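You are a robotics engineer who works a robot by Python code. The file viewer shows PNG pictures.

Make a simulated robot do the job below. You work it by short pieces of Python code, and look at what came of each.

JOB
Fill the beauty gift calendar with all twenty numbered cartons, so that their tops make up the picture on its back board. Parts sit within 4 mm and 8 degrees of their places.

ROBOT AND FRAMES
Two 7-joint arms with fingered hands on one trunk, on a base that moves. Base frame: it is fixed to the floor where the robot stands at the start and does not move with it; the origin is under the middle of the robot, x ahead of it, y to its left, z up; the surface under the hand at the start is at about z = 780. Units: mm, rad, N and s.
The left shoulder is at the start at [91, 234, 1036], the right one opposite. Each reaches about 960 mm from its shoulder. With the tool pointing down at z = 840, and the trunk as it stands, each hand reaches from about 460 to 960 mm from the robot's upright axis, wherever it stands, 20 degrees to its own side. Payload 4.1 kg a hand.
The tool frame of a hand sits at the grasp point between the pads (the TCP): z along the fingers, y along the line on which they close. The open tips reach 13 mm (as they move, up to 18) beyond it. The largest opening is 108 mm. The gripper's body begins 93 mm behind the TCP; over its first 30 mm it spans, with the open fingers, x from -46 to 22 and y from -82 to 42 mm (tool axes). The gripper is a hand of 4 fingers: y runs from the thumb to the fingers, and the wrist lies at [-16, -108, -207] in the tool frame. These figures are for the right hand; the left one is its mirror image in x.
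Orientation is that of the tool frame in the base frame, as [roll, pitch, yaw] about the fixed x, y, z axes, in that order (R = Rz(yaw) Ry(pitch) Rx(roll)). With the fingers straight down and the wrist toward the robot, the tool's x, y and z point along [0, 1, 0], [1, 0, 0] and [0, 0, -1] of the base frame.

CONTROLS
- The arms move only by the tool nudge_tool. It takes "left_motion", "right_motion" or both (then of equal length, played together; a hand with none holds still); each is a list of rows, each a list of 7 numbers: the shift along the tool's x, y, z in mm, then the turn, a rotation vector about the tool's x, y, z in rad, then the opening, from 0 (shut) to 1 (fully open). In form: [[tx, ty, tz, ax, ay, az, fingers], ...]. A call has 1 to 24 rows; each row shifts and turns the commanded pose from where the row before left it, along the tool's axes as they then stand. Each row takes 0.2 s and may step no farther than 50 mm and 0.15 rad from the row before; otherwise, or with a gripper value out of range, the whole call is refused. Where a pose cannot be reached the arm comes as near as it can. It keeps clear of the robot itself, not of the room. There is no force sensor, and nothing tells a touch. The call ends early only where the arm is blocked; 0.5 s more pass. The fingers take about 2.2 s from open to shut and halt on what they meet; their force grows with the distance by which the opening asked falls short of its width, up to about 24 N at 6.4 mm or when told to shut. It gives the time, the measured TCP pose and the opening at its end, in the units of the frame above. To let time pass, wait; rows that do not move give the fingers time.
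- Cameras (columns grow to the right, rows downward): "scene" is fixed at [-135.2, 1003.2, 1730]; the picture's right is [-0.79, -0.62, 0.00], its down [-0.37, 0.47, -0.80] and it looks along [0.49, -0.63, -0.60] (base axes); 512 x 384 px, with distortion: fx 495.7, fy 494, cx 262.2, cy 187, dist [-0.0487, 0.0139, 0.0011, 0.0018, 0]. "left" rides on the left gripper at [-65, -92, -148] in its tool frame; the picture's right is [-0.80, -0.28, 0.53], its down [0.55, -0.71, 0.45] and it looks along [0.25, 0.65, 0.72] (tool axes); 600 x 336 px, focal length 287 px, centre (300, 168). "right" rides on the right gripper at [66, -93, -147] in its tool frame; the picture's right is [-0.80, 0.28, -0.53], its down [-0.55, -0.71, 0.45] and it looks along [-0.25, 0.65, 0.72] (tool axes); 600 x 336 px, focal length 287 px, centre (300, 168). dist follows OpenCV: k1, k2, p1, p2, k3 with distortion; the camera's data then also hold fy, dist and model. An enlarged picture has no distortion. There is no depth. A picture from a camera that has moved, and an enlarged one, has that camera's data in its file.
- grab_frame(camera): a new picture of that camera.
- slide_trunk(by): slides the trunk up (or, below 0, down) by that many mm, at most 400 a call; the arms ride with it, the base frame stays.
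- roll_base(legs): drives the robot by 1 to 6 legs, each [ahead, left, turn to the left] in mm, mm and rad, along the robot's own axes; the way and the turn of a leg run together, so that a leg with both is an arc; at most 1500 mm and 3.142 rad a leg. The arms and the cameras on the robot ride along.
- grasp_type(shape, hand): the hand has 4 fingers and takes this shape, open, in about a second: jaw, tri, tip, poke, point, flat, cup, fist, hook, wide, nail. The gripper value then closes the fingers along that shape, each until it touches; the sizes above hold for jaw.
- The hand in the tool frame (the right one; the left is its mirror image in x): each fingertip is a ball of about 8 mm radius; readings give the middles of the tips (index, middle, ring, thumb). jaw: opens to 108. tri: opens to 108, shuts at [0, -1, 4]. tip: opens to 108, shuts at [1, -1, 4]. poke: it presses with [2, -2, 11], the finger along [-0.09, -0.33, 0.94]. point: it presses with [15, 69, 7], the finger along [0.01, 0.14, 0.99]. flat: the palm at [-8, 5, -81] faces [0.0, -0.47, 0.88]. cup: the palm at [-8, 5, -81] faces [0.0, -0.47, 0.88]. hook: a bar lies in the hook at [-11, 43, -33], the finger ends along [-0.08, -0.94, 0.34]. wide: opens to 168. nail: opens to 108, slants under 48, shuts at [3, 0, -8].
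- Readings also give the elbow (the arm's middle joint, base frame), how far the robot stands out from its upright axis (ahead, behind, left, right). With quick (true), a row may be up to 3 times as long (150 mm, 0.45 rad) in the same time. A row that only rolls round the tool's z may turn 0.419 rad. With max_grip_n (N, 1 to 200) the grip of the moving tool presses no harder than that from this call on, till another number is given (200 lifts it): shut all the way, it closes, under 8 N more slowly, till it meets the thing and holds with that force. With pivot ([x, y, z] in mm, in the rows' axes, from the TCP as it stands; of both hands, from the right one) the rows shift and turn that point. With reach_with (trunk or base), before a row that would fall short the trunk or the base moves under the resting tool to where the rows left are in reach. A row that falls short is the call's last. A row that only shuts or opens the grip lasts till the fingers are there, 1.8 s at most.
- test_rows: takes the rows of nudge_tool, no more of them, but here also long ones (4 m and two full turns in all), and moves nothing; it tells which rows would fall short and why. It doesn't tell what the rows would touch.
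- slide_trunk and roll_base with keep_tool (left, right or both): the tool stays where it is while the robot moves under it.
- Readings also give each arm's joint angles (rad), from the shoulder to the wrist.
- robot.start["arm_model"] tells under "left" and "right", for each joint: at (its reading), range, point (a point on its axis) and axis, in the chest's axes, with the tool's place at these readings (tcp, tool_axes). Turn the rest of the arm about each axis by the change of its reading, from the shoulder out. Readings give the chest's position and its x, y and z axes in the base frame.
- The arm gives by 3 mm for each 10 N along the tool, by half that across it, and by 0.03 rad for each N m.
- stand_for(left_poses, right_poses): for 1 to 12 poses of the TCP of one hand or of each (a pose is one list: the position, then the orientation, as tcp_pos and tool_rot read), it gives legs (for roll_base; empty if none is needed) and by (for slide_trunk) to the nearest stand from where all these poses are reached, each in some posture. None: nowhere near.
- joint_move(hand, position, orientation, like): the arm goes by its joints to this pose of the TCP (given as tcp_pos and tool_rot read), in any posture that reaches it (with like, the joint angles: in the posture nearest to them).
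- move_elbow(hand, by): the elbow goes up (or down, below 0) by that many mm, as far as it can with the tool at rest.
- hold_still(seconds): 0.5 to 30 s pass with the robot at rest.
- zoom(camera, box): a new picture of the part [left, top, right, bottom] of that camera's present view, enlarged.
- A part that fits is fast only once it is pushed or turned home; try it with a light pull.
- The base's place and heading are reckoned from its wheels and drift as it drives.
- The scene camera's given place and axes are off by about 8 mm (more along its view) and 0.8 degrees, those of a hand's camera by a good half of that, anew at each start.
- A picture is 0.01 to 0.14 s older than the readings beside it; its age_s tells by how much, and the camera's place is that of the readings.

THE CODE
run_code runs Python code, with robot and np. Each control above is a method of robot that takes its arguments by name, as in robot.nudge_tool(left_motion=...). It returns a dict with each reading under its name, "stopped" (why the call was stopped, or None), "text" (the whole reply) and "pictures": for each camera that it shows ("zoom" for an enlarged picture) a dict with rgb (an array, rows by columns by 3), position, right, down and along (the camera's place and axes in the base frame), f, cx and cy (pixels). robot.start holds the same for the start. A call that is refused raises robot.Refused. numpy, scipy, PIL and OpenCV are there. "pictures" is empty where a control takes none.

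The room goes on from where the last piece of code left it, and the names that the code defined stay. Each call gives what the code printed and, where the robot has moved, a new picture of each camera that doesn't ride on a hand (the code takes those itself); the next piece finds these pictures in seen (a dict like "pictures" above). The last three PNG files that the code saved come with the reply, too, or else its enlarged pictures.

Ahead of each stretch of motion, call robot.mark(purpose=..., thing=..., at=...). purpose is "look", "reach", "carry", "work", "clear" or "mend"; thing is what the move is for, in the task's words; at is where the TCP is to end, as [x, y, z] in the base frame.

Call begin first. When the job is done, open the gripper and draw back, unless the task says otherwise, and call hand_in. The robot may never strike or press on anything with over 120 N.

Request:
begin()

```text
The code runs in /workdir/runs/start0.
clock: 0.0
left_tcp_pos: [610.0, 287.9, 1136.0]
left_tool_rot: [3.141, 0.001, 1.572]
left_finger_gap: 107.8
left_shape: jaw
left_fingertips: [[-9.2, 61.0, 4.5], [10.0, 62.0, 3.9], [28.0, 62.1, 0.4], [6.3, -61.6, 1.9]]
left_joint angles: [1.421, 1.169, -0.51, 1.941, 1.386, -1.901, 0.963]
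left_elbow: [352.8, 506.2, 1111.4]
right_tcp_pos: [541.8, -202.7, 1102.5]
right_tool_rot: [-3.139, -0.001, 1.571]
right_finger_gap: 107.8
right_shape: jaw
right_fingertips: [[8.6, 61.0, 3.8], [-10.1, 62.4, 3.8], [-27.9, 62.3, 0.0], [-7.1, -60.8, 2.3]]
right_joint angles: [1.548, 1.168, -0.627, 1.831, -1.731, 1.862, -2.213]
right_elbow: [356.0, -493.0, 1139.6]
trunk travel left (down, up): [-525.0, 415.0]
robot x, y, heading: [-1.5, -2.9, 0.001]
stands out: [692.0, 289.0, 590.0, 577.0]
chest position: [3.4, 0.1, 1018.6]
chest axes: [[1.0, 0.0, -0.0041], [0.0, 1.0, -0.0002], [0.0041, 0.0002, 1.0]]
at 0 s; pictures: scene
```

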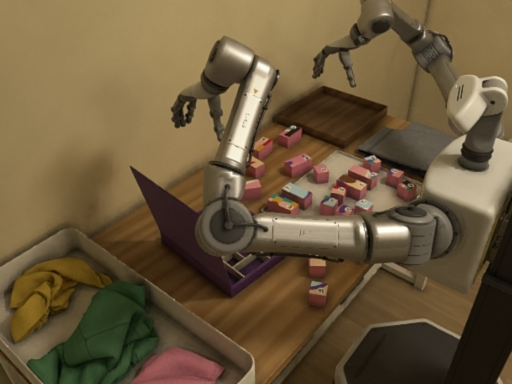

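```python
from PIL import Image
import cv2, json
print(robot.start.keys())
print(robot.start['arm_model'])
def save(p,name,scale=1):
    im=Image.fromarray(p['rgb'])
    if scale!=1: im=im.resize((int(im.width*scale),int(im.height*scale)),Image.LANCZOS)
    im.save(name)
L=robot.grab_frame(camera='left'); R=robot.grab_frame(camera='right')
print(L['text'])
print(L['pictures'].keys())
print({k:v for k,v in L['pictures']['left'].items() if k!='rgb'})
save(L['pictures']['left'],'l.png',2); save(R['pictures']['right'],'r.png',2)
save(robot.start['pictures']['scene'],'s.png',2)
```

```text
dict_keys(['stopped', 'text', 'clock', 'left_tcp_pos', 'left_tool_rot', 'left_finger_gap', 'left_shape', 'left_fingertips', 'left_joint angles', 'left_elbow', 'right_tcp_pos', 'right_tool_rot', 'right_finger_gap', 'right_shape', 'right_fingertips', 'right_joint angles', 'right_elbow', 'trunk travel left (down, up)', 'robot x, y, heading', 'stands out', 'chest position', 'chest axes', 'pictures', 'arm_model'])
{'left': {'at': [1.42035, 1.16902, -0.50929, 1.94011, 1.38509, -1.90031, 0.96255], 'range': [[-1.15192, 2.96706], [-0.40143, 2.56563], [-2.56563, 2.56563], [0.03491, 2.51327], [-2.86234, 2.86234], [-2.00713, 2.00713], [-3.00197, 3.00197]], 'point': [[65.9, 165.5, 0.6], [87.3, 233.6, 18.4], [160.6, 320.7, 34.0], [347.1, 506.9, 91.9], [396.1, 441.0, 165.5], [490.8, 303.9, 329.4], [524.2, 303.9, 285.7]], 'axis': [[0.0012, -0.9553, -0.2957], [0.146, -0.2923, 0.9451], [-0.6378, -0.7581, -0.136], [0.5891, -0.3664, -0.7202], [-0.2325, 0.7767, -0.5854], [-0.6518, -0.5712, -0.4989], [-0.6078, -0.0001, 0.7941]], 'slides': [False, False, False, False, False, False, False], 'tcp': [600.6, 287.7, 123.2], 'tool_axes': [[0.0002, 1.0, 0.0002], [1.0, -0.0002, 0.0075], [0.0075, 0.0002, -1.0]]}, 'right':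 {'at': [1.54793, 1.16745, -0.62692, 1.83155, -1.73137, 1.86174, -2.21255], 'range': [[-1.15192, 2.96706], [-0.40143, 2.56563], [-2.56563, 2.56563], [0.03491, 2.51327], [-2.86234, 2.86234], [-2.00713, 2.00713], [-3.00197, 3.00197]], 'point': [[65.9, -165.8, 0.5], [87.5, -233.1, 20.9], [161.7, -317.3, 45.5], [349.4, -494.9, 123.4], [402.5, -431.3, 196.1], [424.1, -220.1, 293.8], [457.5, -220.0, 250.1]], 'axis': [[-0.0012, -0.9554, 0.2954], [-0.019, -0.2953, -0.9552], [0.6457, -0.733, 0.2138], [-0.607, -0.323, 0.7261], [0.281, 0.7674, 0.5764], [-0.6367, 0.5985, -0.4863], [0.6073, 0.0004, -0.7945]], 'slides': [False, False, False, False, False, False, False], 'tcp': [533.7, -203.8, 87.6], 'tool_axes': [[-0.0004, 1.0, 0.0002], [1.0, 0.0004, 0.0069], [0.0069, 0.0002, -1.0]]}}
taken
dict_keys(['left'])
{'position': array([ 517.7,  221.9, 1282.6]), 'right': array([-0.2846, -0.7984, -0.5306]), 'down': array([-0.7057,  0.5491, -0.4477]), 'along': array([ 0.6488,  0.2471, -0.7197]), 'f': 286.9, 'cx': 300.0, 'cy': 168.0, 'age_s': 0.049}
at 0 s; pictures: l.png, r.png, s.png
```

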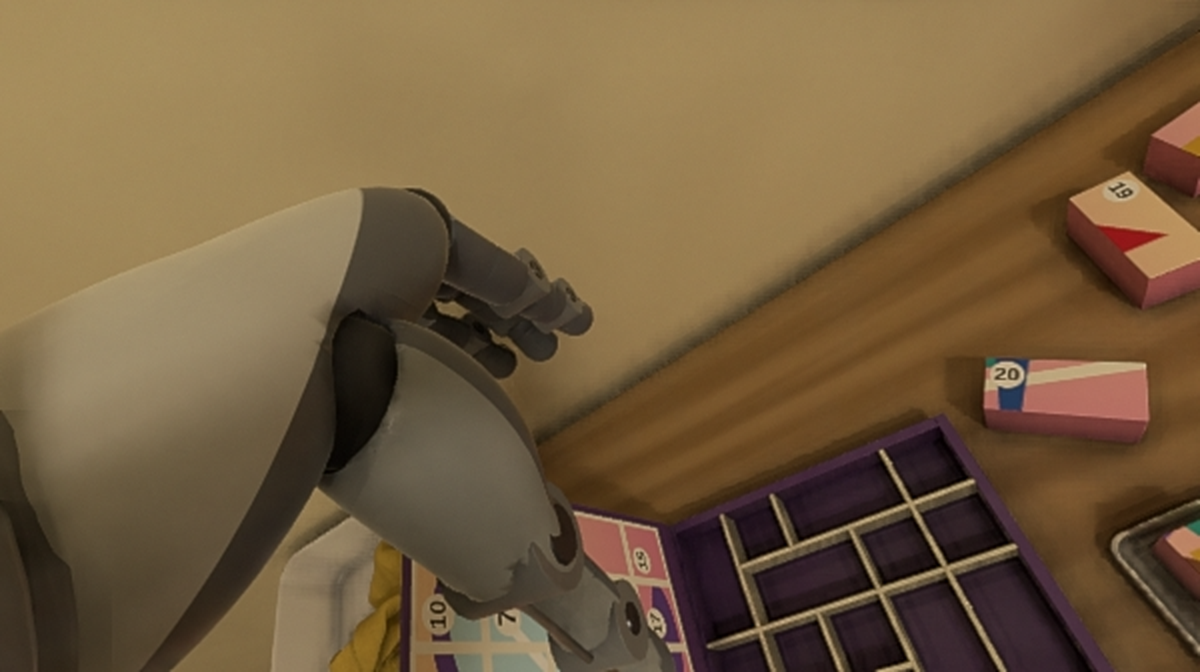

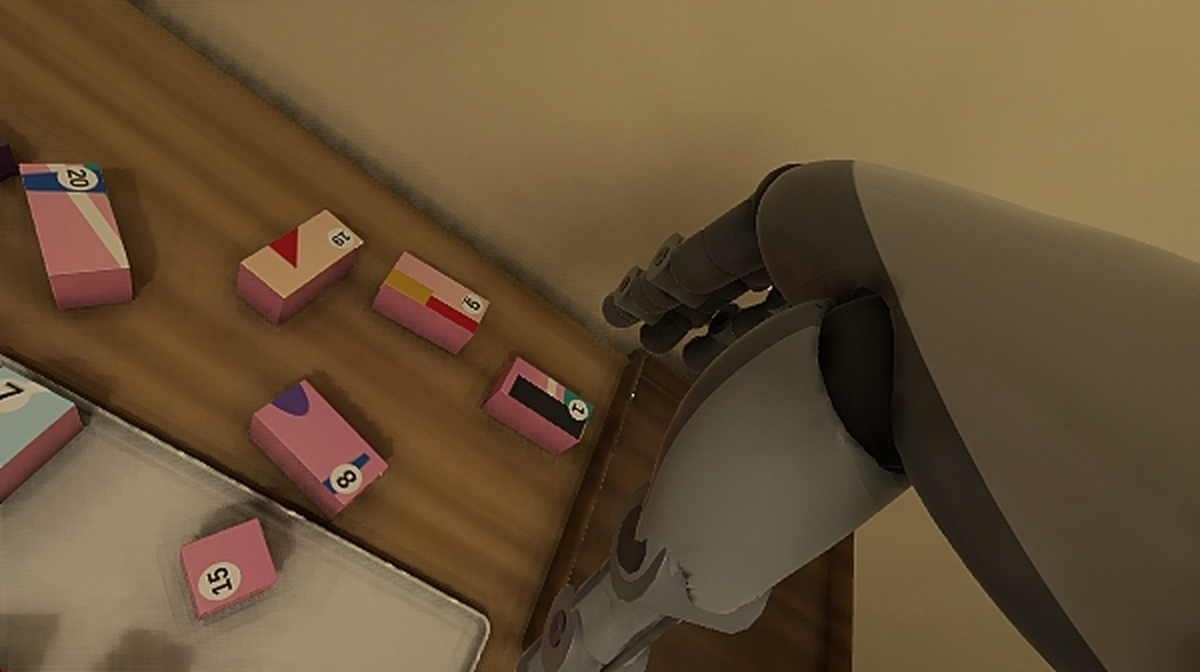

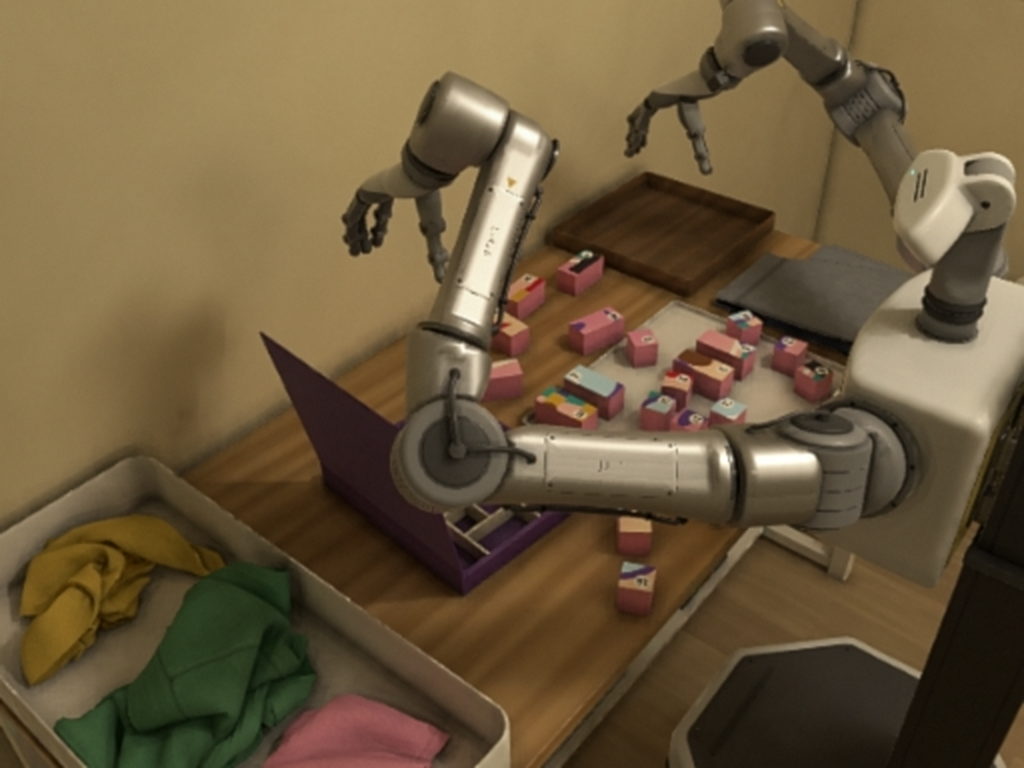

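```python
from scipy.spatial.transform import Rotation as Rot
def rpy2R(r): return Rot.from_euler('xyz',r).as_matrix()
def R2rpy(R): return Rot.from_matrix(R).as_euler('xyz')
def proj(p,P):
    P=np.asarray(P,float); d=P-p['position']
    x=d@p['right'];y=d@p['down'];z=d@p['along']
    x=x/z;y=y/z
    if 'dist' in p and p['dist'] is not None:
        k1,k2,p1,p2,k3=p['dist']; r2=x*x+y*y
        s=1+k1*r2+k2*r2*r2+k3*r2**3
        x,y=x*s+2*p1*x*y+p2*(r2+2*x*x), y*s+p1*(r2+2*y*y)+2*p2*x*y
    return np.stack([p['f']*x+p['cx'],p.get('fy',p['f'])*y+p['cy']],-1)
def ray(p,uv):
    uv=np.asarray(uv,float)
    x=(uv[...,0]-p['cx'])/p['f']; y=(uv[...,1]-p['cy'])/p.get('fy',p['f'])
    if 'dist' in p and p['dist'] is not None:
        k1,k2,p1,p2,k3=p['dist']; x0,y0=x,y
        for i in range(8):
            r2=x*x+y*y; s=1+k1*r2+k2*r2*r2+k3*r2**3
            x,y=(x0-2*p1*x*y-p2*(r2+2*x*x))/s,(y0-p1*(r2+2*y*y)-2*p2*x*y)/s
    return x[...,None]*p['right']+y[...,None]*p['down']+p['along']
def onz(p,uv,z):
    d=ray(p,uv); t=(z-p['position'][2])/d[...,2]
    return p['position']+t[...,None]*d
def ortho(p,z,xr,yr,s=2):
    # image up = +x, left = +y
    xs=np.arange(xr[1],xr[0],-1/s); ys=np.arange(yr[1],yr[0],-1/s)
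    X,Y=np.meshgrid(xs,ys,indexing='ij')
    P=np.stack([X,Y,np.full_like(X,z)],-1)
    uv=proj(p,P).astype(np.float32)
    front=((P-p['position'])@p['along'])>0
    im=cv2.remap(p['rgb'],uv[...,0]-.5,uv[...,1]-.5,cv2.INTER_CUBIC)
    im[~front]=0
    return im
def grid(im,xr,yr,s,step=50):
    im=im.copy()
    for x in range(int(np.ceil(xr[0]/step)*step),int(xr[1]),step):
        r=int((xr[1]-x)*s); cv2.line(im,(0,r),(12,r),(255,255,255),1); cv2.putText(im,str(x),(14,r+4),0,0.4,(255,255,255),1)
        for y in range(int(np.ceil(yr[0]/step)*step),int(yr[1]),step):
            c=int((yr[1]-y)*s); cv2.drawMarker(im,(c,r),(0,255,0),0,5,1)
    for y in range(int(np.ceil(yr[0]/step)*step),int(yr[1]),step):
        c=int((yr[1]-y)*s); cv2.putText(im,str(y),(c-12,12),0,0.4,(255,255,255),1)
    return im
print({k:v for k,v in robot.start['pictures']['scene'].items() if k!='rgb'})
Z=robot.zoom(camera='scene',box=[230,110,430,260])
zs=Z['pictures']['zoom']; print({k:v for k,v in zs.items() if k!='rgb'},zs['rgb'].shape)
save(zs,'z1.png',2 if zs['rgb'].shape[1]<700 else 1)
xr=(300,950);yr=(-600,500)
Image.fromarray(grid(ortho(robot.start['pictures']['scene'],810,xr,yr,1),xr,yr,1)).save('o.png')
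```

```text
{'position': array([-135.2, 1003.2, 1730. ]), 'right': array([-0.787 , -0.6169,  0.    ]), 'down': array([-0.372 ,  0.4746, -0.7977]), 'along': array([ 0.4921, -0.6278, -0.603 ]), 'f': 495.7, 'cx': 262.2, 'cy': 187.0, 'fy': 494.0, 'dist': array([-0.0487,  0.0139,  0.0011,  0.0018,  0.    ]), 'model': 'radial', 'age_s': 0.022}
{'position': array([-135.2, 1003.2, 1730. ]), 'right': array([-0.787 , -0.6169,  0.    ]), 'down': array([-0.372 ,  0.4746, -0.7977]), 'along': array([ 0.4921, -0.6278, -0.603 ]), 'f': 1258.1, 'cx': 82.8, 'cy': 197.3, 'age_s': 0.022} (384, 512, 3)
at 0 s; pictures: z1.png, o.png
```

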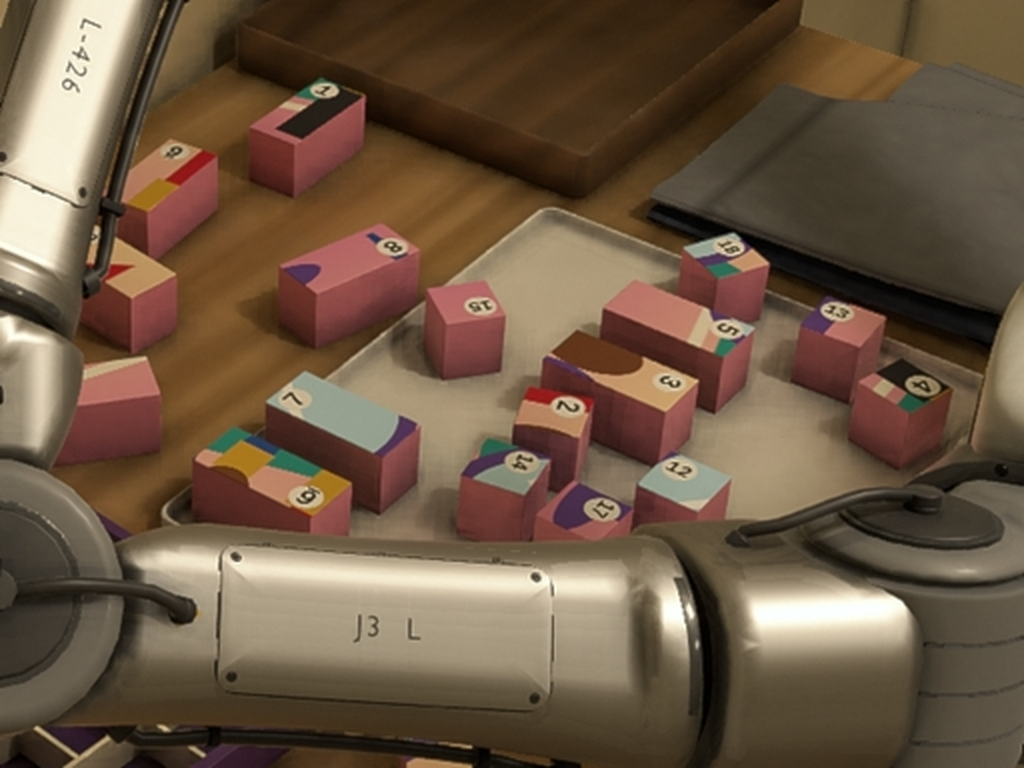

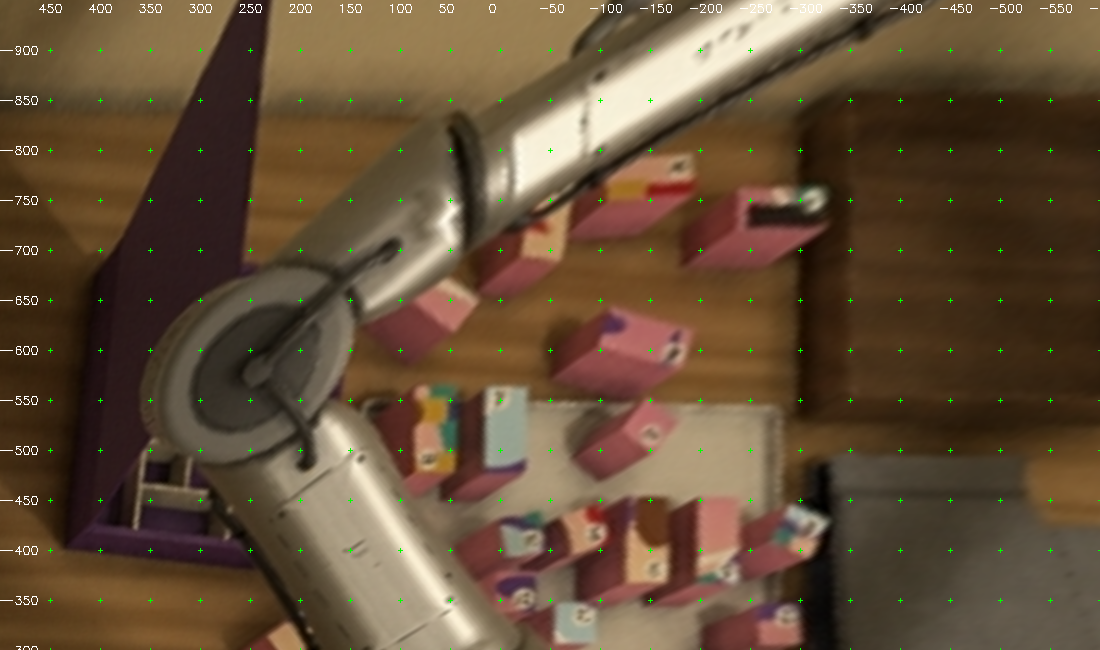

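```python
def zoom(cam,box):
    return robot.zoom(camera=cam,box=box)['pictures']['zoom']
z1=zoom('scene',[200,220,360,340]); save(z1,'z1.png',2)
z2=zoom('left',[280,180,560,336]); save(z2,'z2.png',2); print(z2['rgb'].shape)
z3=zoom('right',[0,60,320,240]); save(z3,'z3.png',2)
```

```text
(336, 600, 3)
at 0 s; pictures: z1.png, z2.png, z3.png
```

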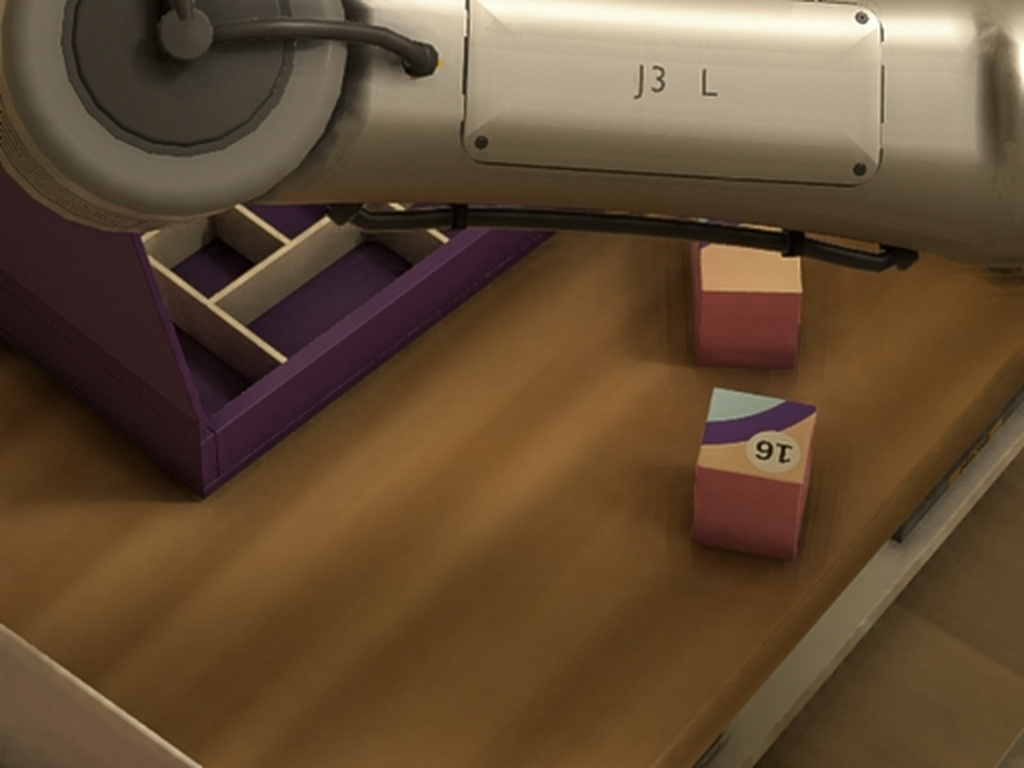

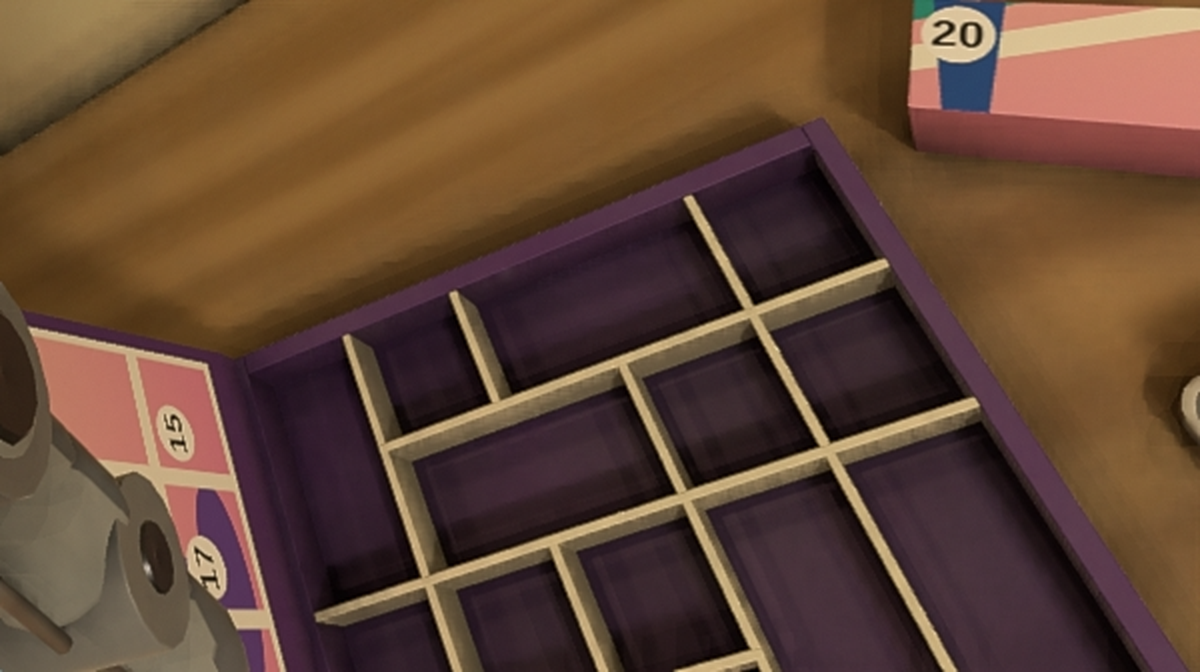

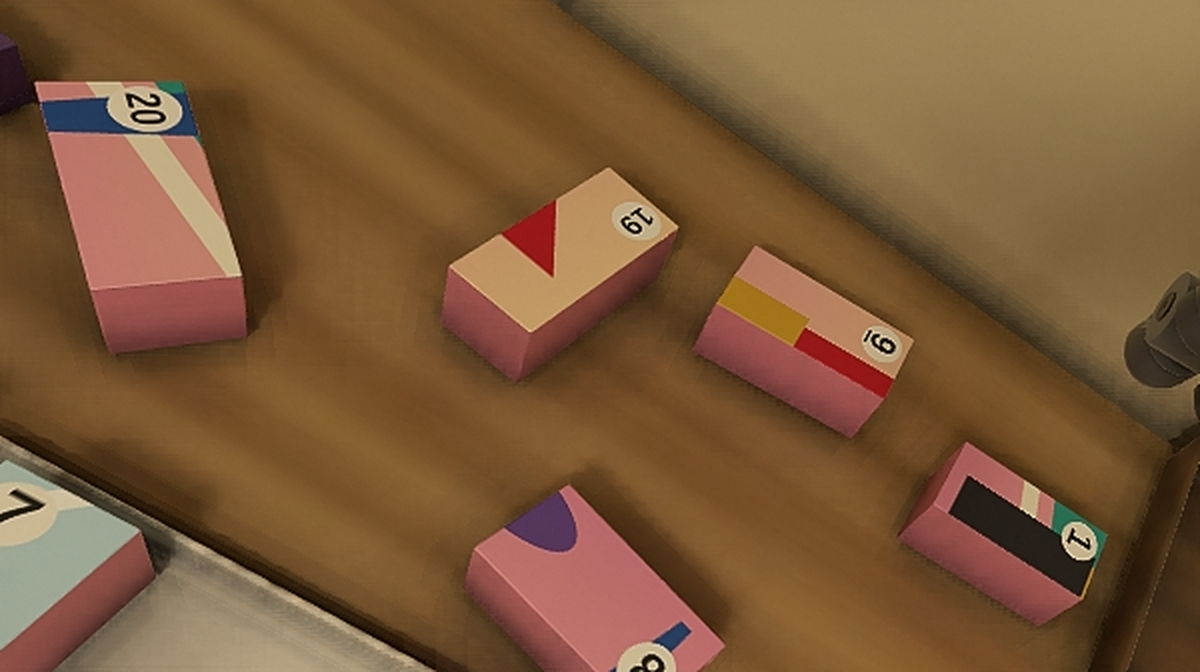

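```python
def tri(obs):
    A=np.zeros((3,3));b=np.zeros(3);rs=[]
    for p,uv in obs:
        d=ray(p,np.array(uv,float));d/=np.linalg.norm(d);M=np.eye(3)-np.outer(d,d);A+=M;b+=M@p['position'];rs.append((M,p['position']))
    P=np.linalg.solve(A,b)
    return P.round(1),[round(float(np.linalg.norm(M@(P-o))),1) for M,o in rs]
pl=L['pictures']['left'];pr=R['pictures']['right']
h=lambda u,v:(u/2,v/2)
print(tri([(pl,h(1146,363)),(z3,h(243,276)),(zs,h(148,356))]))
print(tri([(pl,h(1148,420)),(z3,h(93,290)),(zs,h(161,395))]))
print(tri([(pl,h(1144,440)),(z3,h(113,353))]))
print(tri([(z3,h(530,333)),(zs,h(178,275))]))
print(tri([(z3,h(517,381)),(zs,h(177,328))]))
print(tri([(z3,h(966,442)),(zs,h(249,126))]))
print(tri([(z3,h(1082,600)),(zs,h(365,96))]))
xr=(100,900);yr=(-450,550)
ps=robot.start['pictures']['scene']
Image.fromarray(grid(ortho(ps,780,xr,yr,1.2),xr,yr,1.2)).save('o.png')
xr=(400,900);yr=(-100,500)
Image.fromarray(grid(ortho(pl,808,xr,yr,1.6),xr,yr,1.6)).save('o2.png')
```

```text
(array([640.2,  41.4, 827.3]), [4.3, 2.3, 6.4])
(array([610.4,  66.4, 826.6]), [4.4, 2.2, 6.3])
(array([612.2,  66.1, 786.6]), [1.0, 1.0])
(array([677.8, -41.7, 827.7]), [4.0, 4.0])
(array([678.3, -41.6, 785.7]), [3.7, 3.7])
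(array([ 751.6, -218.6,  825.9]), [2.8, 2.8])
(array([ 713.2, -305.6,  822.9]), [2.2, 2.2])
at 0 s; pictures: o.png, o2.png
```

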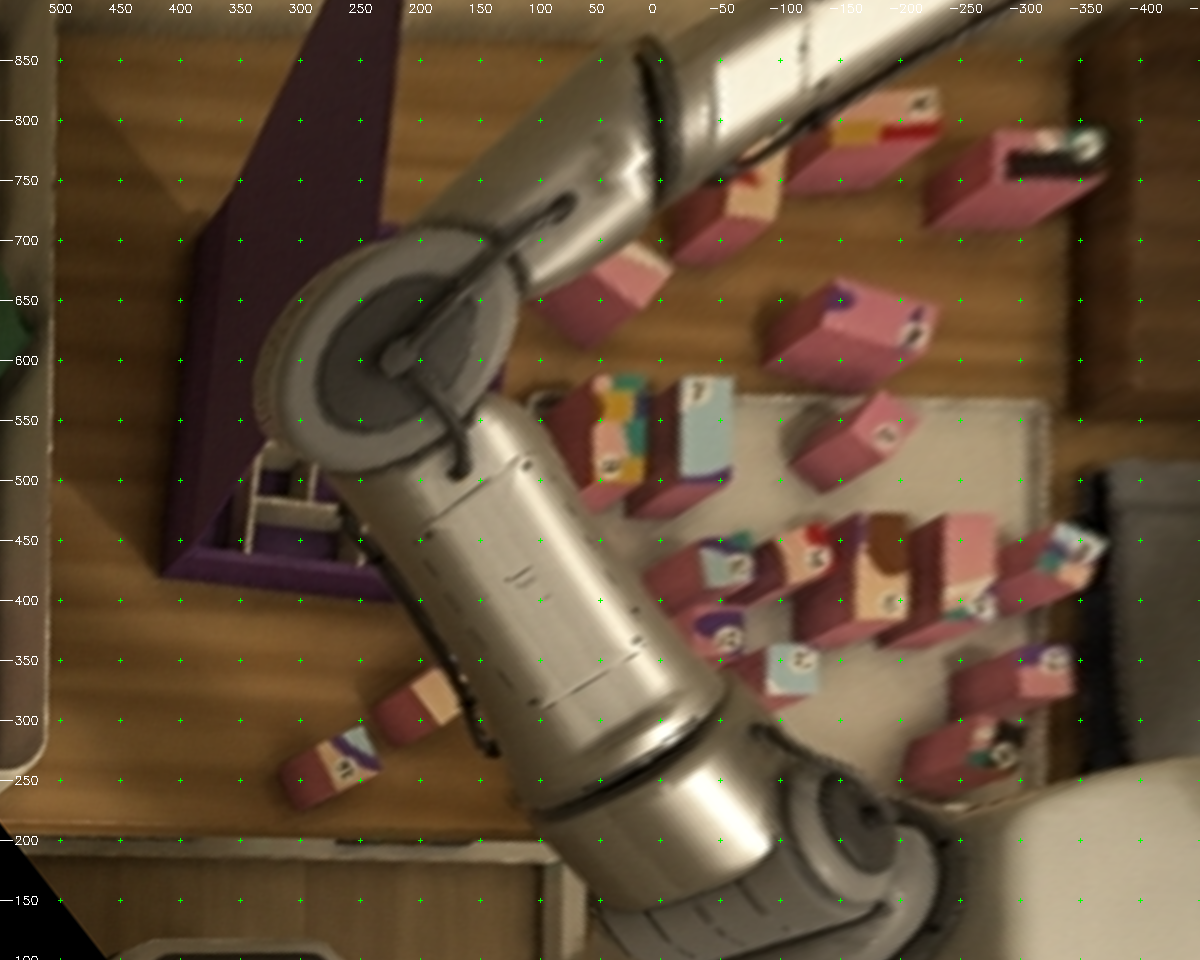

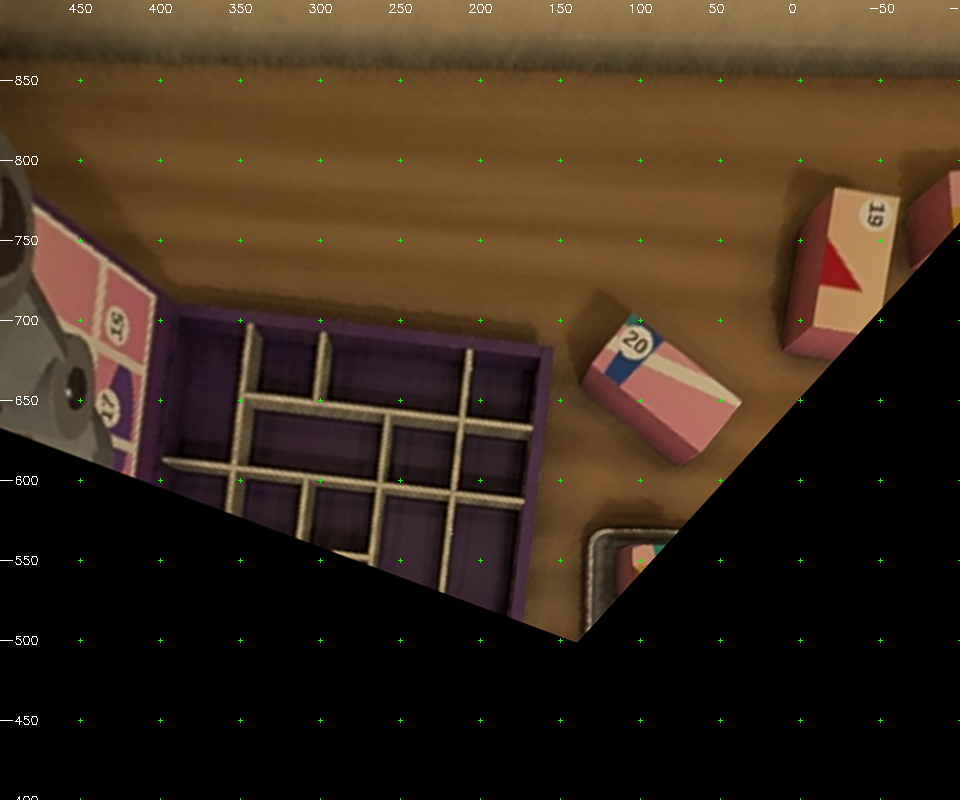

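```python
AM=robot.start['arm_model']
def rotv(a,t):
    K=np.array([[0,-a[2],a[1]],[a[2],0,-a[0]],[-a[1],a[0],0]]); return np.eye(3)+np.sin(t)*K+(1-np.cos(t))*K@K
ARM={}
for hnd in ('left','right'):
    m=AM[hnd]; ax=np.array(m['axis']); ax/=np.linalg.norm(ax,axis=1)[:,None]
    R0=np.array(m['tool_axes']).T; U,S,Vt=np.linalg.svd(R0)
    ARM[hnd]=dict(at=np.array(m['at']),rng=np.array(m['range']),pt=np.array(m['point']),ax=ax,tcp=np.array(m['tcp']),R0=U@Vt)
def fk(hnd,q):
    a=ARM[hnd]; Rr=np.eye(3); t=np.zeros(3); pts=[];axs=[]
    for i in range(7):
        pts.append(Rr@a['pt'][i]+t); axs.append(Rr@a['ax'][i])
        Ri=rotv(a['ax'][i],q[i]-a['at'][i]); ti=a['pt'][i]-Ri@a['pt'][i]
        t=Rr@ti+t; Rr=Rr@Ri
    return Rr@a['tcp']+t,Rr@a['R0'],np.array(pts),np.array(axs)
def ik(hnd,P,Rt,q0,it=60,qref=None):
    a=ARM[hnd]; q=np.array(q0,float); lo=a['rng'][:,0]+0.06; hi=a['rng'][:,1]-0.06
    for k in range(it):
        p,Rr,pts,axs=fk(hnd,q)
        e=np.r_[(P-p)/300,Rot.from_matrix(Rt@Rr.T).as_rotvec()]
        if np.linalg.norm(e)<2e-3 and k>8: break
        J=np.vstack([np.cross(axs,p-pts).T/300,axs.T])
        w=np.ones(7)
        for _ in range(2):
            Jw=J*w; Ji=Jw.T@np.linalg.inv(Jw@Jw.T+1e-3*np.eye(6))
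            dq=w*(Ji@e)
            bad=((q<=lo+1e-6)&(dq<0))|((q>=hi-1e-6)&(dq>0))
            if not bad.any(): break
            w[bad]=0
        u=(2*q-lo-hi)/(hi-lo)
        g=-0.15*u**5*w
        if k<it-15: dq=dq+(g-w*(Ji@(J@g)))
        n=np.abs(dq).max()
        if n>0.3: dq*=0.3/n
        q=np.clip(q+dq,lo,hi)
    p,Rr,pts,axs=fk(hnd,q)
    err=np.linalg.norm(P-p)+300*np.linalg.norm(Rot.from_matrix(Rt@Rr.T).as_rotvec())
    return q,err,pts
def Rdown(yaw_deg):
    # yaw 0: wrist toward the robot, tool y = +x
    return rpy2R([np.pi,0,np.pi/2+np.radians(yaw_deg)])
for hnd in ARM:
    p,Rr,pts,axs=fk(hnd,ARM[hnd]['at']); print(np.linalg.norm(np.diff(pts,axis=0),axis=1))
def yawrange(hnd,P,dz):
    C=np.array([3.4,0,1018.6+dz]); out=''
    res={}
    for sgn in (1,-1):
        q=ARM[hnd]['at'].copy()
        for y in range(0,181,15):
            q2,err,pts=ik(hnd,np.array(P)-C,Rdown(sgn*y),q)
            res[sgn*y]=err<2; q=q2
    return ''.join(('#' if res[y] else '.') if y else ('0' if res[y] else 'o') for y in range(-180,181,15))
import time;t0=time.time()
for P in [(690,190,830),(430,380,830),(690,370,830),(430,200,830),(750,-260,830),(730,-30,830),(400,-100,830),(260,-250,830),(260,270,830)]:
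    for dz in (0,150,300,400):
        print(P,dz,'L',yawrange('left',P,dz),'R',yawrange('right',P,dz))
print(time.time()-t0)
```

```text
[ 73.56908318 114.90282851 269.82420203 110.27588132 233.72571532
  55.00227268]
[ 73.5663646  114.89316777 269.89157082 110.22640337 233.70342317
  55.00236359]
(690, 190, 830) 0 L ############0#########... R .........###0###.........
(690, 190, 830) 150 L ############0#######.#... R ..........##0###.........
(690, 190, 830) 300 L .....#######0########.... R ............0##..........
(690, 190, 830) 400 L .......#####0######...... R ............o............
(430, 380, 830) 0 L ##########..o............ R ............0#####.......
(430, 380, 830) 150 L ############0#######..... R ............o.####.......
(430, 380, 830) 300 L ############0##########.# R ............o...#........
(430, 380, 830) 400 L ############0############ R ............o............
(690, 370, 830) 0 L ...#########0##########.. R ............o............
(690, 370, 830) 150 L ....########0########..#. R ............o............
(690, 370, 830) 300 L ......######0#########... R ............o............
(690, 370, 830) 400 L ........####0#######..... R ............o............
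(430, 200, 830) 0 L #######.....o............ R ############0#####..#####
(430, 200, 830) 150 L ########....0####........ R ############0###########.
(430, 200, 830) 300 L ############0######...... R #.......####0#########...
(430, 200, 830) 400 L ############0########.... R ..........##0########....
(750, -260, 830) 0 L .........###0............ R ....########0#...........
(750, -260, 830) 150 L ..........#.o............ R .....#######0#..##.......
(750, -260, 830) 300 L ............o............ R ......######0#.##........
(750, -260, 830) 400 L ............o............ R ........####0............
(730, -30, 830) 0 L ....########0######...... R ......######0##...##.....
(730, -30, 830) 150 L .....#######0#####....... R ......######0##..###.....
(730, -30, 830) 300 L .......#####0###......... R ........####0##.##.......
(730, -30, 830) 400 L .........###0#........... R ..........##0#...........
(400, -100, 830) 0 L ############0######...... R ############o..##.####...
(400, -100, 830) 150 L ############0##.......... R ############0#########...
(400, -100, 830) 300 L ############0###......... R ############0...######...
(400, -100, 830) 400 L ############0####........ R ############0..######....
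(260, -250, 830) 0 L ############0####........ R #...........o............
(260, -250, 830) 150 L ############0............ R ###.........o............
(260, -250, 830) 300 L ############0............ R ###.........o#######.....
(260, -250, 830) 400 L .###########0............ R ##..........o.#######....
(260, 270, 830) 0 L ............o............ R ######.#####0######..####
(260, 270, 830) 150 L ............o............ R ##..........o###########.
(260, 270, 830) 300 L ############0#######..... R #...........o#######.....
(260, 270, 830) 400 L ############0#########... R ............o.#####......
54.45548105239868
at 0 s; pictures: none, as the robot has not moved
```

```python
from scipy.spatial.transform import Slerp
ST={'last':robot.start}
CMD={hn:[np.array(robot.start[hn+'_tcp_pos'],float),rpy2R(robot.start[hn+'_tool_rot']),1.0] for hn in ('left','right')}
def meas(hn,r=None):
    r=r or ST['last']; return np.array(r[hn+'_tcp_pos'],float),rpy2R(r[hn+'_tool_rot'])
def yaw_of(Rm): return np.degrees(np.arctan2(Rm[1,1],Rm[0,1]))
def poses2rows(P0,R0,poses):
    rows=[];P=P0;Rm=R0
    for (Pn,Rn,g) in poses:
        t=Rm.T@(Pn-P); a=Rot.from_matrix(Rm.T@Rn).as_rotvec()
        rows.append([*map(float,t),*map(float,a),float(np.clip(g,0,1))]); P=Pn;Rm=Rn
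    return rows
def Ryt(yaw,tilt=(0,0)):
    # tilt: rotation vector (deg) about the base x and y axes applied after yaw
    return Rot.from_rotvec(np.radians([tilt[0],tilt[1],0])).as_matrix()@Rdown(yaw)
def path(way,vmax=45,wmax=8.2,blend=35,v0=14,v1=10,acc=14):
    # way: list of [x,y,z,yaw,tx,ty,g]; returns sampled list, corners rounded
    W=np.array(way,float); sc=np.array([1,1,1,vmax/wmax,vmax/wmax,vmax/wmax,0])
    def dist(a,b):
        d=(b-a); return max(np.linalg.norm(d[:3]),np.linalg.norm(d[3:6])*vmax/wmax,1e-6)
    pts=[W[0]]
    for i in range(1,len(W)-1):
        la,lb=dist(W[i-1],W[i]),dist(W[i],W[i+1])
        ra=min(blend,la*0.5)/la; rb=min(blend,lb*0.5)/lb
        A=W[i]+(W[i-1]-W[i])*ra; B=W[i]+(W[i+1]-W[i])*rb
        for t in np.linspace(0,1,12): pts.append((1-t)**2*A+2*t*(1-t)*W[i]+t*t*B)
    pts.append(W[-1]); pts=np.array(pts)
    s=np.r_[0,np.cumsum([dist(a,b) for a,b in zip(pts[:-1],pts[1:])])]
    Lt=s[-1]; n=1
    while True:
        k=np.arange(n); v=np.minimum(np.minimum(v0+acc*k,v1+acc*(n-1-k)),vmax)
        if v.sum()>=Lt: break
        n+=1
    ss=np.cumsum(v)/v.sum()*Lt
    return np.stack([np.interp(ss,s,pts[:,j]) for j in range(7)],1)
STATE={'left':np.r_[CMD['left'][0],0,0,0,1.0],'right':np.r_[CMD['right'][0],0,0,0,1.0]}
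def s2pose(s): return (np.array(s[:3]),Ryt(s[3],s[4:6]),s[6])
def brief(r,hn):
    P,Rm=meas(hn,r); Pc,Rc,_=CMD[hn]
    print('t',r['clock'],'stop',r['stopped'],hn,P,'yaw %.1f'%yaw_of(Rm),'dP',(P-Pc).round(1),'dR',np.degrees(Rot.from_matrix(Rm@Rc.T).as_rotvec()).round(2),'gap',r[hn+'_finger_gap'],'q',r[hn+'_joint angles'],'elb',r[hn+'_elbow'],'chest',r['chest position'])
def run(hn,samples,**kw):
    for i in range(0,len(samples),24):
        ch=samples[i:i+24]; poses=[s2pose(s) for s in ch]
        rows=poses2rows(CMD[hn][0],CMD[hn][1],poses)
        r=robot.nudge_tool(**{hn+'_motion':rows},**kw); ST['last']=r
        CMD[hn]=list(poses[-1]); STATE[hn]=np.array(ch[-1])
        P,Rm=meas(hn,r)
        if r['stopped'] or np.linalg.norm(P-CMD[hn][0])>6:
            print(r['text']); brief(r,hn); raise RuntimeError('short')
    brief(r,hn); return r
def test(hn,samples):
    if len(samples)>24:
        idx=np.unique(np.linspace(0,len(samples)-1,24).round().astype(int)); samples=[samples[i] for i in idx]
    rows=poses2rows(CMD[hn][0],CMD[hn][1],[s2pose(s) for s in samples])
    r=robot.test_rows(**{hn+'_motion':rows}); return r
def trunk(by,keep=None):
    r=robot.slide_trunk(by=by,**({'keep_tool':keep} if keep else {})); ST['last']=r
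    for hn in CMD:
        if keep not in (hn,'both'):
            CMD[hn][0]=CMD[hn][0]+[0,0,by]; STATE[hn][2]+=by
    return r
sm=path([STATE['left'],[560,170,1040,80,0,0,1]])
print(len(sm)); r=test('left',sm); print(r)
for dz in (150,250):
    q=ARM['left']['at']
    for s in sm:
        q,err,pts=ik('left',s[:3]-[3.4,0,1018.6+dz],Ryt(s[3]),q)
    print(dz,q.round(2),err,(pts[3]+[3.4,0,1018.6+dz]).round())
print(tri([(ps,h(261,333)),(pl,h(405,490))]))
```

```text
13
{'stopped': None, 'text': 'every row is in reach\nleft fingertips at the last pose, as now bent (base frame): [[578.0, 229.0, 1037.0], [560.0, 233.0, 1037.0], [542.0, 236.0, 1041.0], [541.0, 111.0, 1039.0]]', 'every row is in reach': '', 'left fingertips at the last pose, as now bent (base frame)': [[578.0, 229.0, 1037.0], [560.0, 233.0, 1037.0], [542.0, 236.0, 1041.0], [541.0, 111.0, 1039.0]], 'pictures': {}}
150 [ 2.15  0.8  -2.    2.11  1.81 -1.55  2.86] 0.09186556500215842 [ 386.  327. 1422.]
250 [ 1.52  0.82 -1.51  2.1   1.45 -1.95  2.94] 14.448266384992625 [ 438.  393. 1325.]
(array([ 700.6,  440.7, 1066.2]), [0.4, 0.4])
at 0 s; pictures: scene
```

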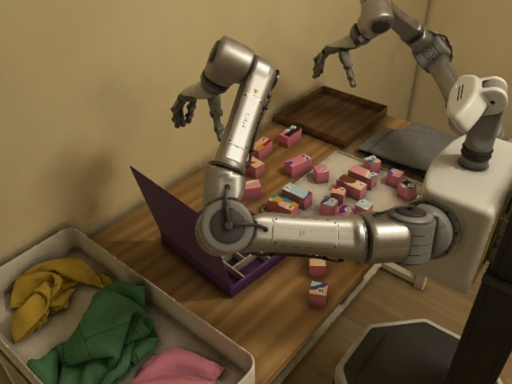

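```python
VIEWS=[]
def snap(cam,box=None,tag=''):
    r=robot.zoom(camera=cam,box=box) if box else robot.grab_frame(camera=cam)
    p=r['pictures']['zoom' if box else cam]; p=dict(p); p['cam']=cam; p['tag']=tag
    if cam!='scene':
        p['tP'],p['tR']=meas(cam); p['tips']=np.array(ST['last'][cam+'_fingertips'])
    p['id']=len(VIEWS); VIEWS.append(p); return p
for p,c in ((pl,'left'),(z2,'left'),(pr,'right'),(z3,'right')):
    p['cam']=c; p['tP'],p['tR']=meas(c); p['tips']=np.array(ST['last'][c+'_fingertips']); p['id']=len(VIEWS); VIEWS.append(p)
robot.mark(purpose='look',thing='picture on the back board',at=[560,170,1050])
r=trunk(180); print(r['text'])
r=robot.grasp_type(shape='tri',hand='left'); ST['last']=r; print(r['text'])
a=snap('left'); b=snap('right'); save(a,'l.png',2); save(b,'r.png',2)
c=snap('scene',[180,130,420,310]); save(c,'s.png',2)
```

```text
clock: 2.8
left_tcp_pos: [610.3, 287.3, 1316.2]
left_tool_rot: [-3.14, 0.001, 1.572]
left_finger_gap: 107.8
left_shape: jaw
left_fingertips: [[-9.2, 61.0, 4.5], [10.0, 62.0, 3.9], [28.0, 62.1, 0.4], [6.3, -61.6, 1.9]]
left_joint angles: [1.419, 1.166, -0.506, 1.943, 1.384, -1.904, 0.965]
left_elbow: [354.0, 507.4, 1288.7]
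right_tcp_pos: [543.7, -202.4, 1280.2]
right_tool_rot: [-3.137, -0.001, 1.571]
right_finger_gap: 107.8
right_shape: jaw
right_fingertips: [[8.6, 61.0, 3.8], [-10.1, 62.4, 3.8], [-27.9, 62.3, 0.0], [-7.1, -60.8, 2.3]]
right_joint angles: [1.548, 1.166, -0.627, 1.833, -1.731, 1.864, -2.211]
right_elbow: [353.5, -493.9, 1319.9]
trunk travel left (down, up): [-705.0, 235.0]
robot x, y, heading: [-1.5, -2.9, 0.001]
stands out: [692.0, 289.0, 589.0, 576.0]
chest position: [4.3, -0.2, 1198.3]
chest axes: [[1.0, 0.0, -0.0044], [0.0, 1.0, -0.0001], [0.0044, 0.0001, 1.0]]
clock: 3.7
left_tcp_pos: [609.2, 287.6, 1315.9]
left_tool_rot: [-3.14, 0.001, 1.572]
left_finger_gap: 105.4
left_shape: tri
left_fingertips: [[-10.6, 60.8, 4.9], [10.0, 62.0, 3.9], [27.1, -8.2, -54.0], [6.3, -61.6, 1.9]]
left_joint angles: [1.419, 1.168, -0.506, 1.941, 1.384, -1.904, 0.963]
left_elbow: [354.0, 507.4, 1288.7]
right_tcp_pos: [542.7, -203.5, 1281.0]
right_tool_rot: [-3.139, -0.001, 1.571]
right_finger_gap: 107.8
right_shape: jaw
right_fingertips: [[8.6, 61.0, 3.8], [-10.1, 62.4, 3.8], [-27.9, 62.3, 0.0], [-7.1, -60.8, 2.3]]
right_joint angles: [1.548, 1.166, -0.625, 1.831, -1.731, 1.864, -2.211]
right_elbow: [355.3, -495.6, 1320.4]
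trunk travel left (down, up): [-705.0, 235.0]
robot x, y, heading: [-1.5, -2.9, 0.001]
stands out: [692.0, 289.0, 589.0, 576.0]
chest position: [3.9, -0.2, 1198.4]
chest axes: [[1.0, 0.0, -0.004], [0.0, 1.0, -0.0002], [0.004, 0.0002, 1.0]]
at 4 s; pictures: scene, l.png, r.png, s.png
```

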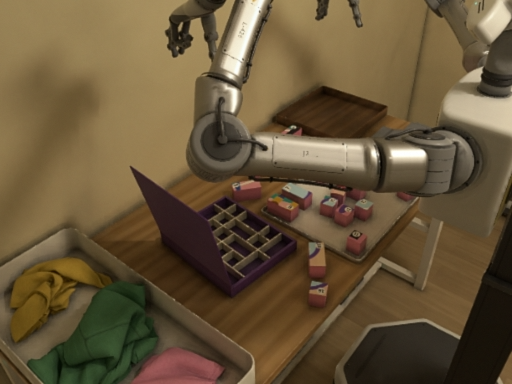

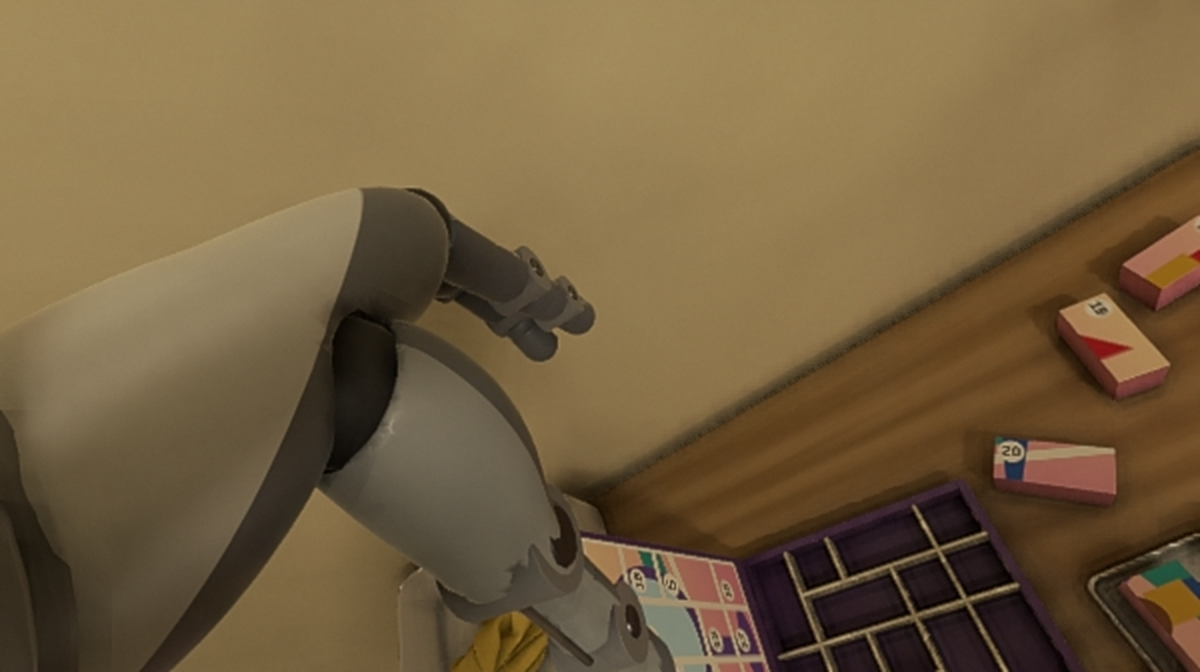

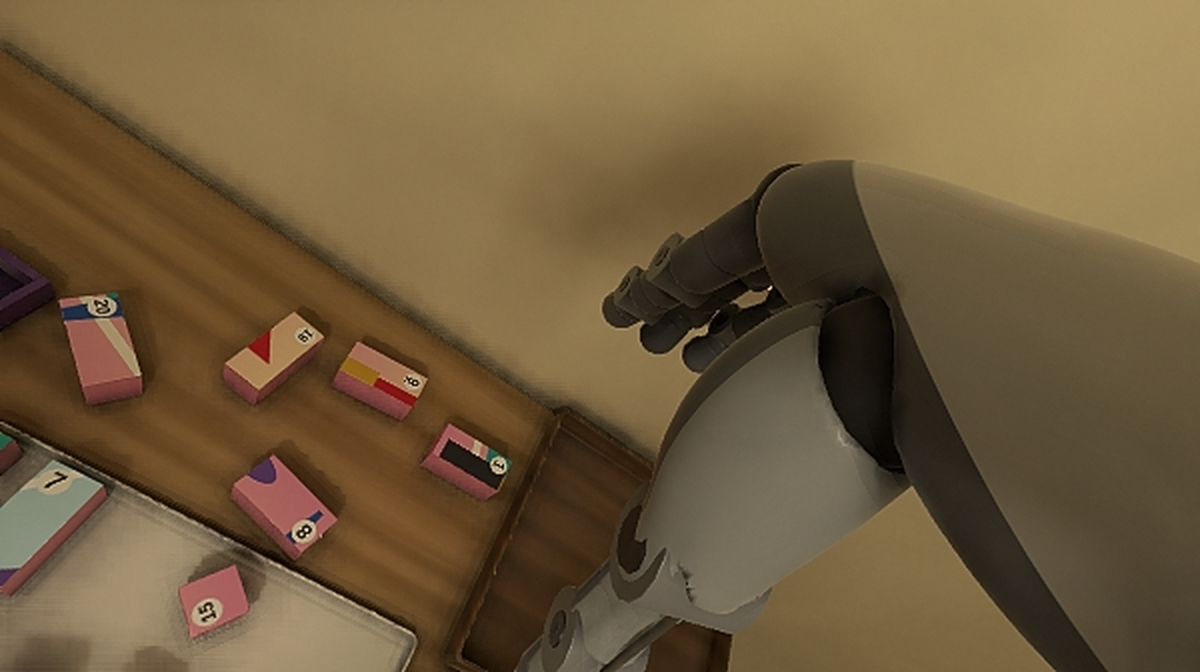

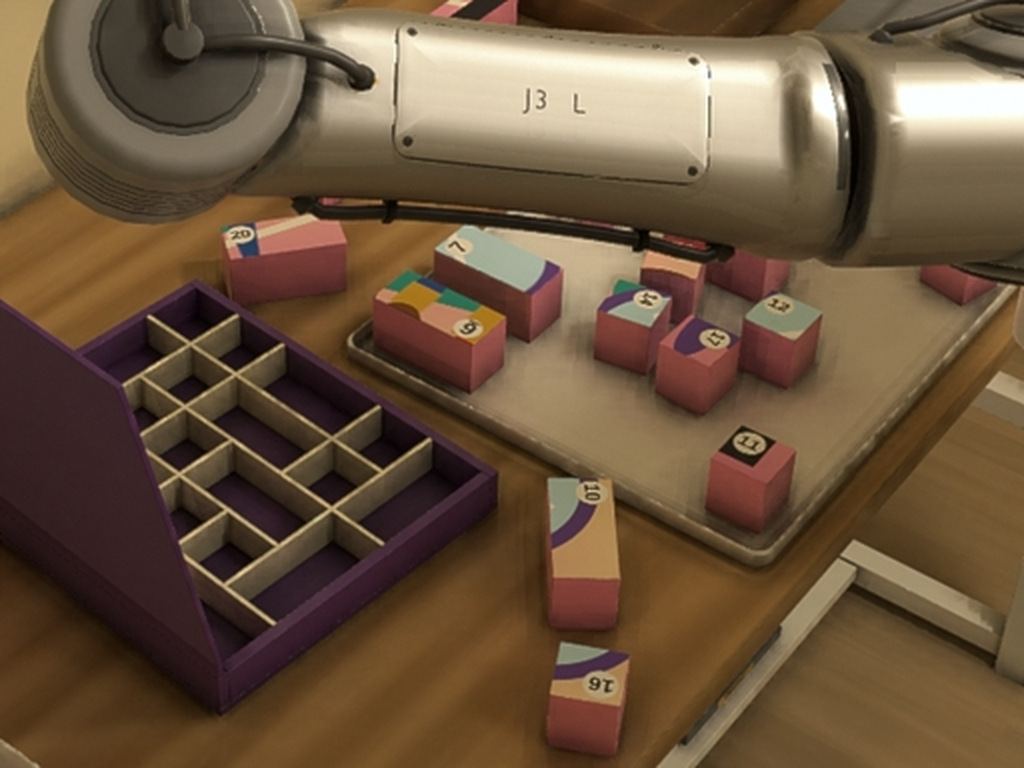

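```python
for p,nm in ((zs,'zs'),(z1,'z1')):
    p['cam']='scene'; p['id']=len(VIEWS); VIEWS.append(p)
sA=snap('scene',[190,190,310,295]); sB=snap('scene',[255,170,385,265]); sC=snap('scene',[280,225,380,315])
lz=snap('left',[280,190,600,336]); rz=snap('right',[0,130,300,336])
sm=path([STATE['left'],[570,190,1150,45,0,0,1],[560,150,1060,75,0,0,1]],blend=80)
print(test('left',sm)['text'])
r=run('left',sm)
a=snap('left'); save(a,'l.png',2)
```

```text
every row is in reach
left fingertips at the last pose, as now bent (base frame): [[584.0, 207.0, 1057.0], [565.0, 213.0, 1057.0], [530.0, 150.0, 1115.0], [536.0, 93.0, 1059.0]]
t 7.2 stop None left [ 559.7  148.9 1060.6] yaw 74.8 dP [-0.3 -1.1  0.6] dR [-0.1  -0.27 -0.16] gap 105.2 q [1.974, 0.836, -1.765, 2.154, 1.702, -1.726, 2.896] elb [410.0, 354.6, 1402.2] chest [5.4, -0.2, 1198.1]
at 7 s; pictures: scene, l.png
```

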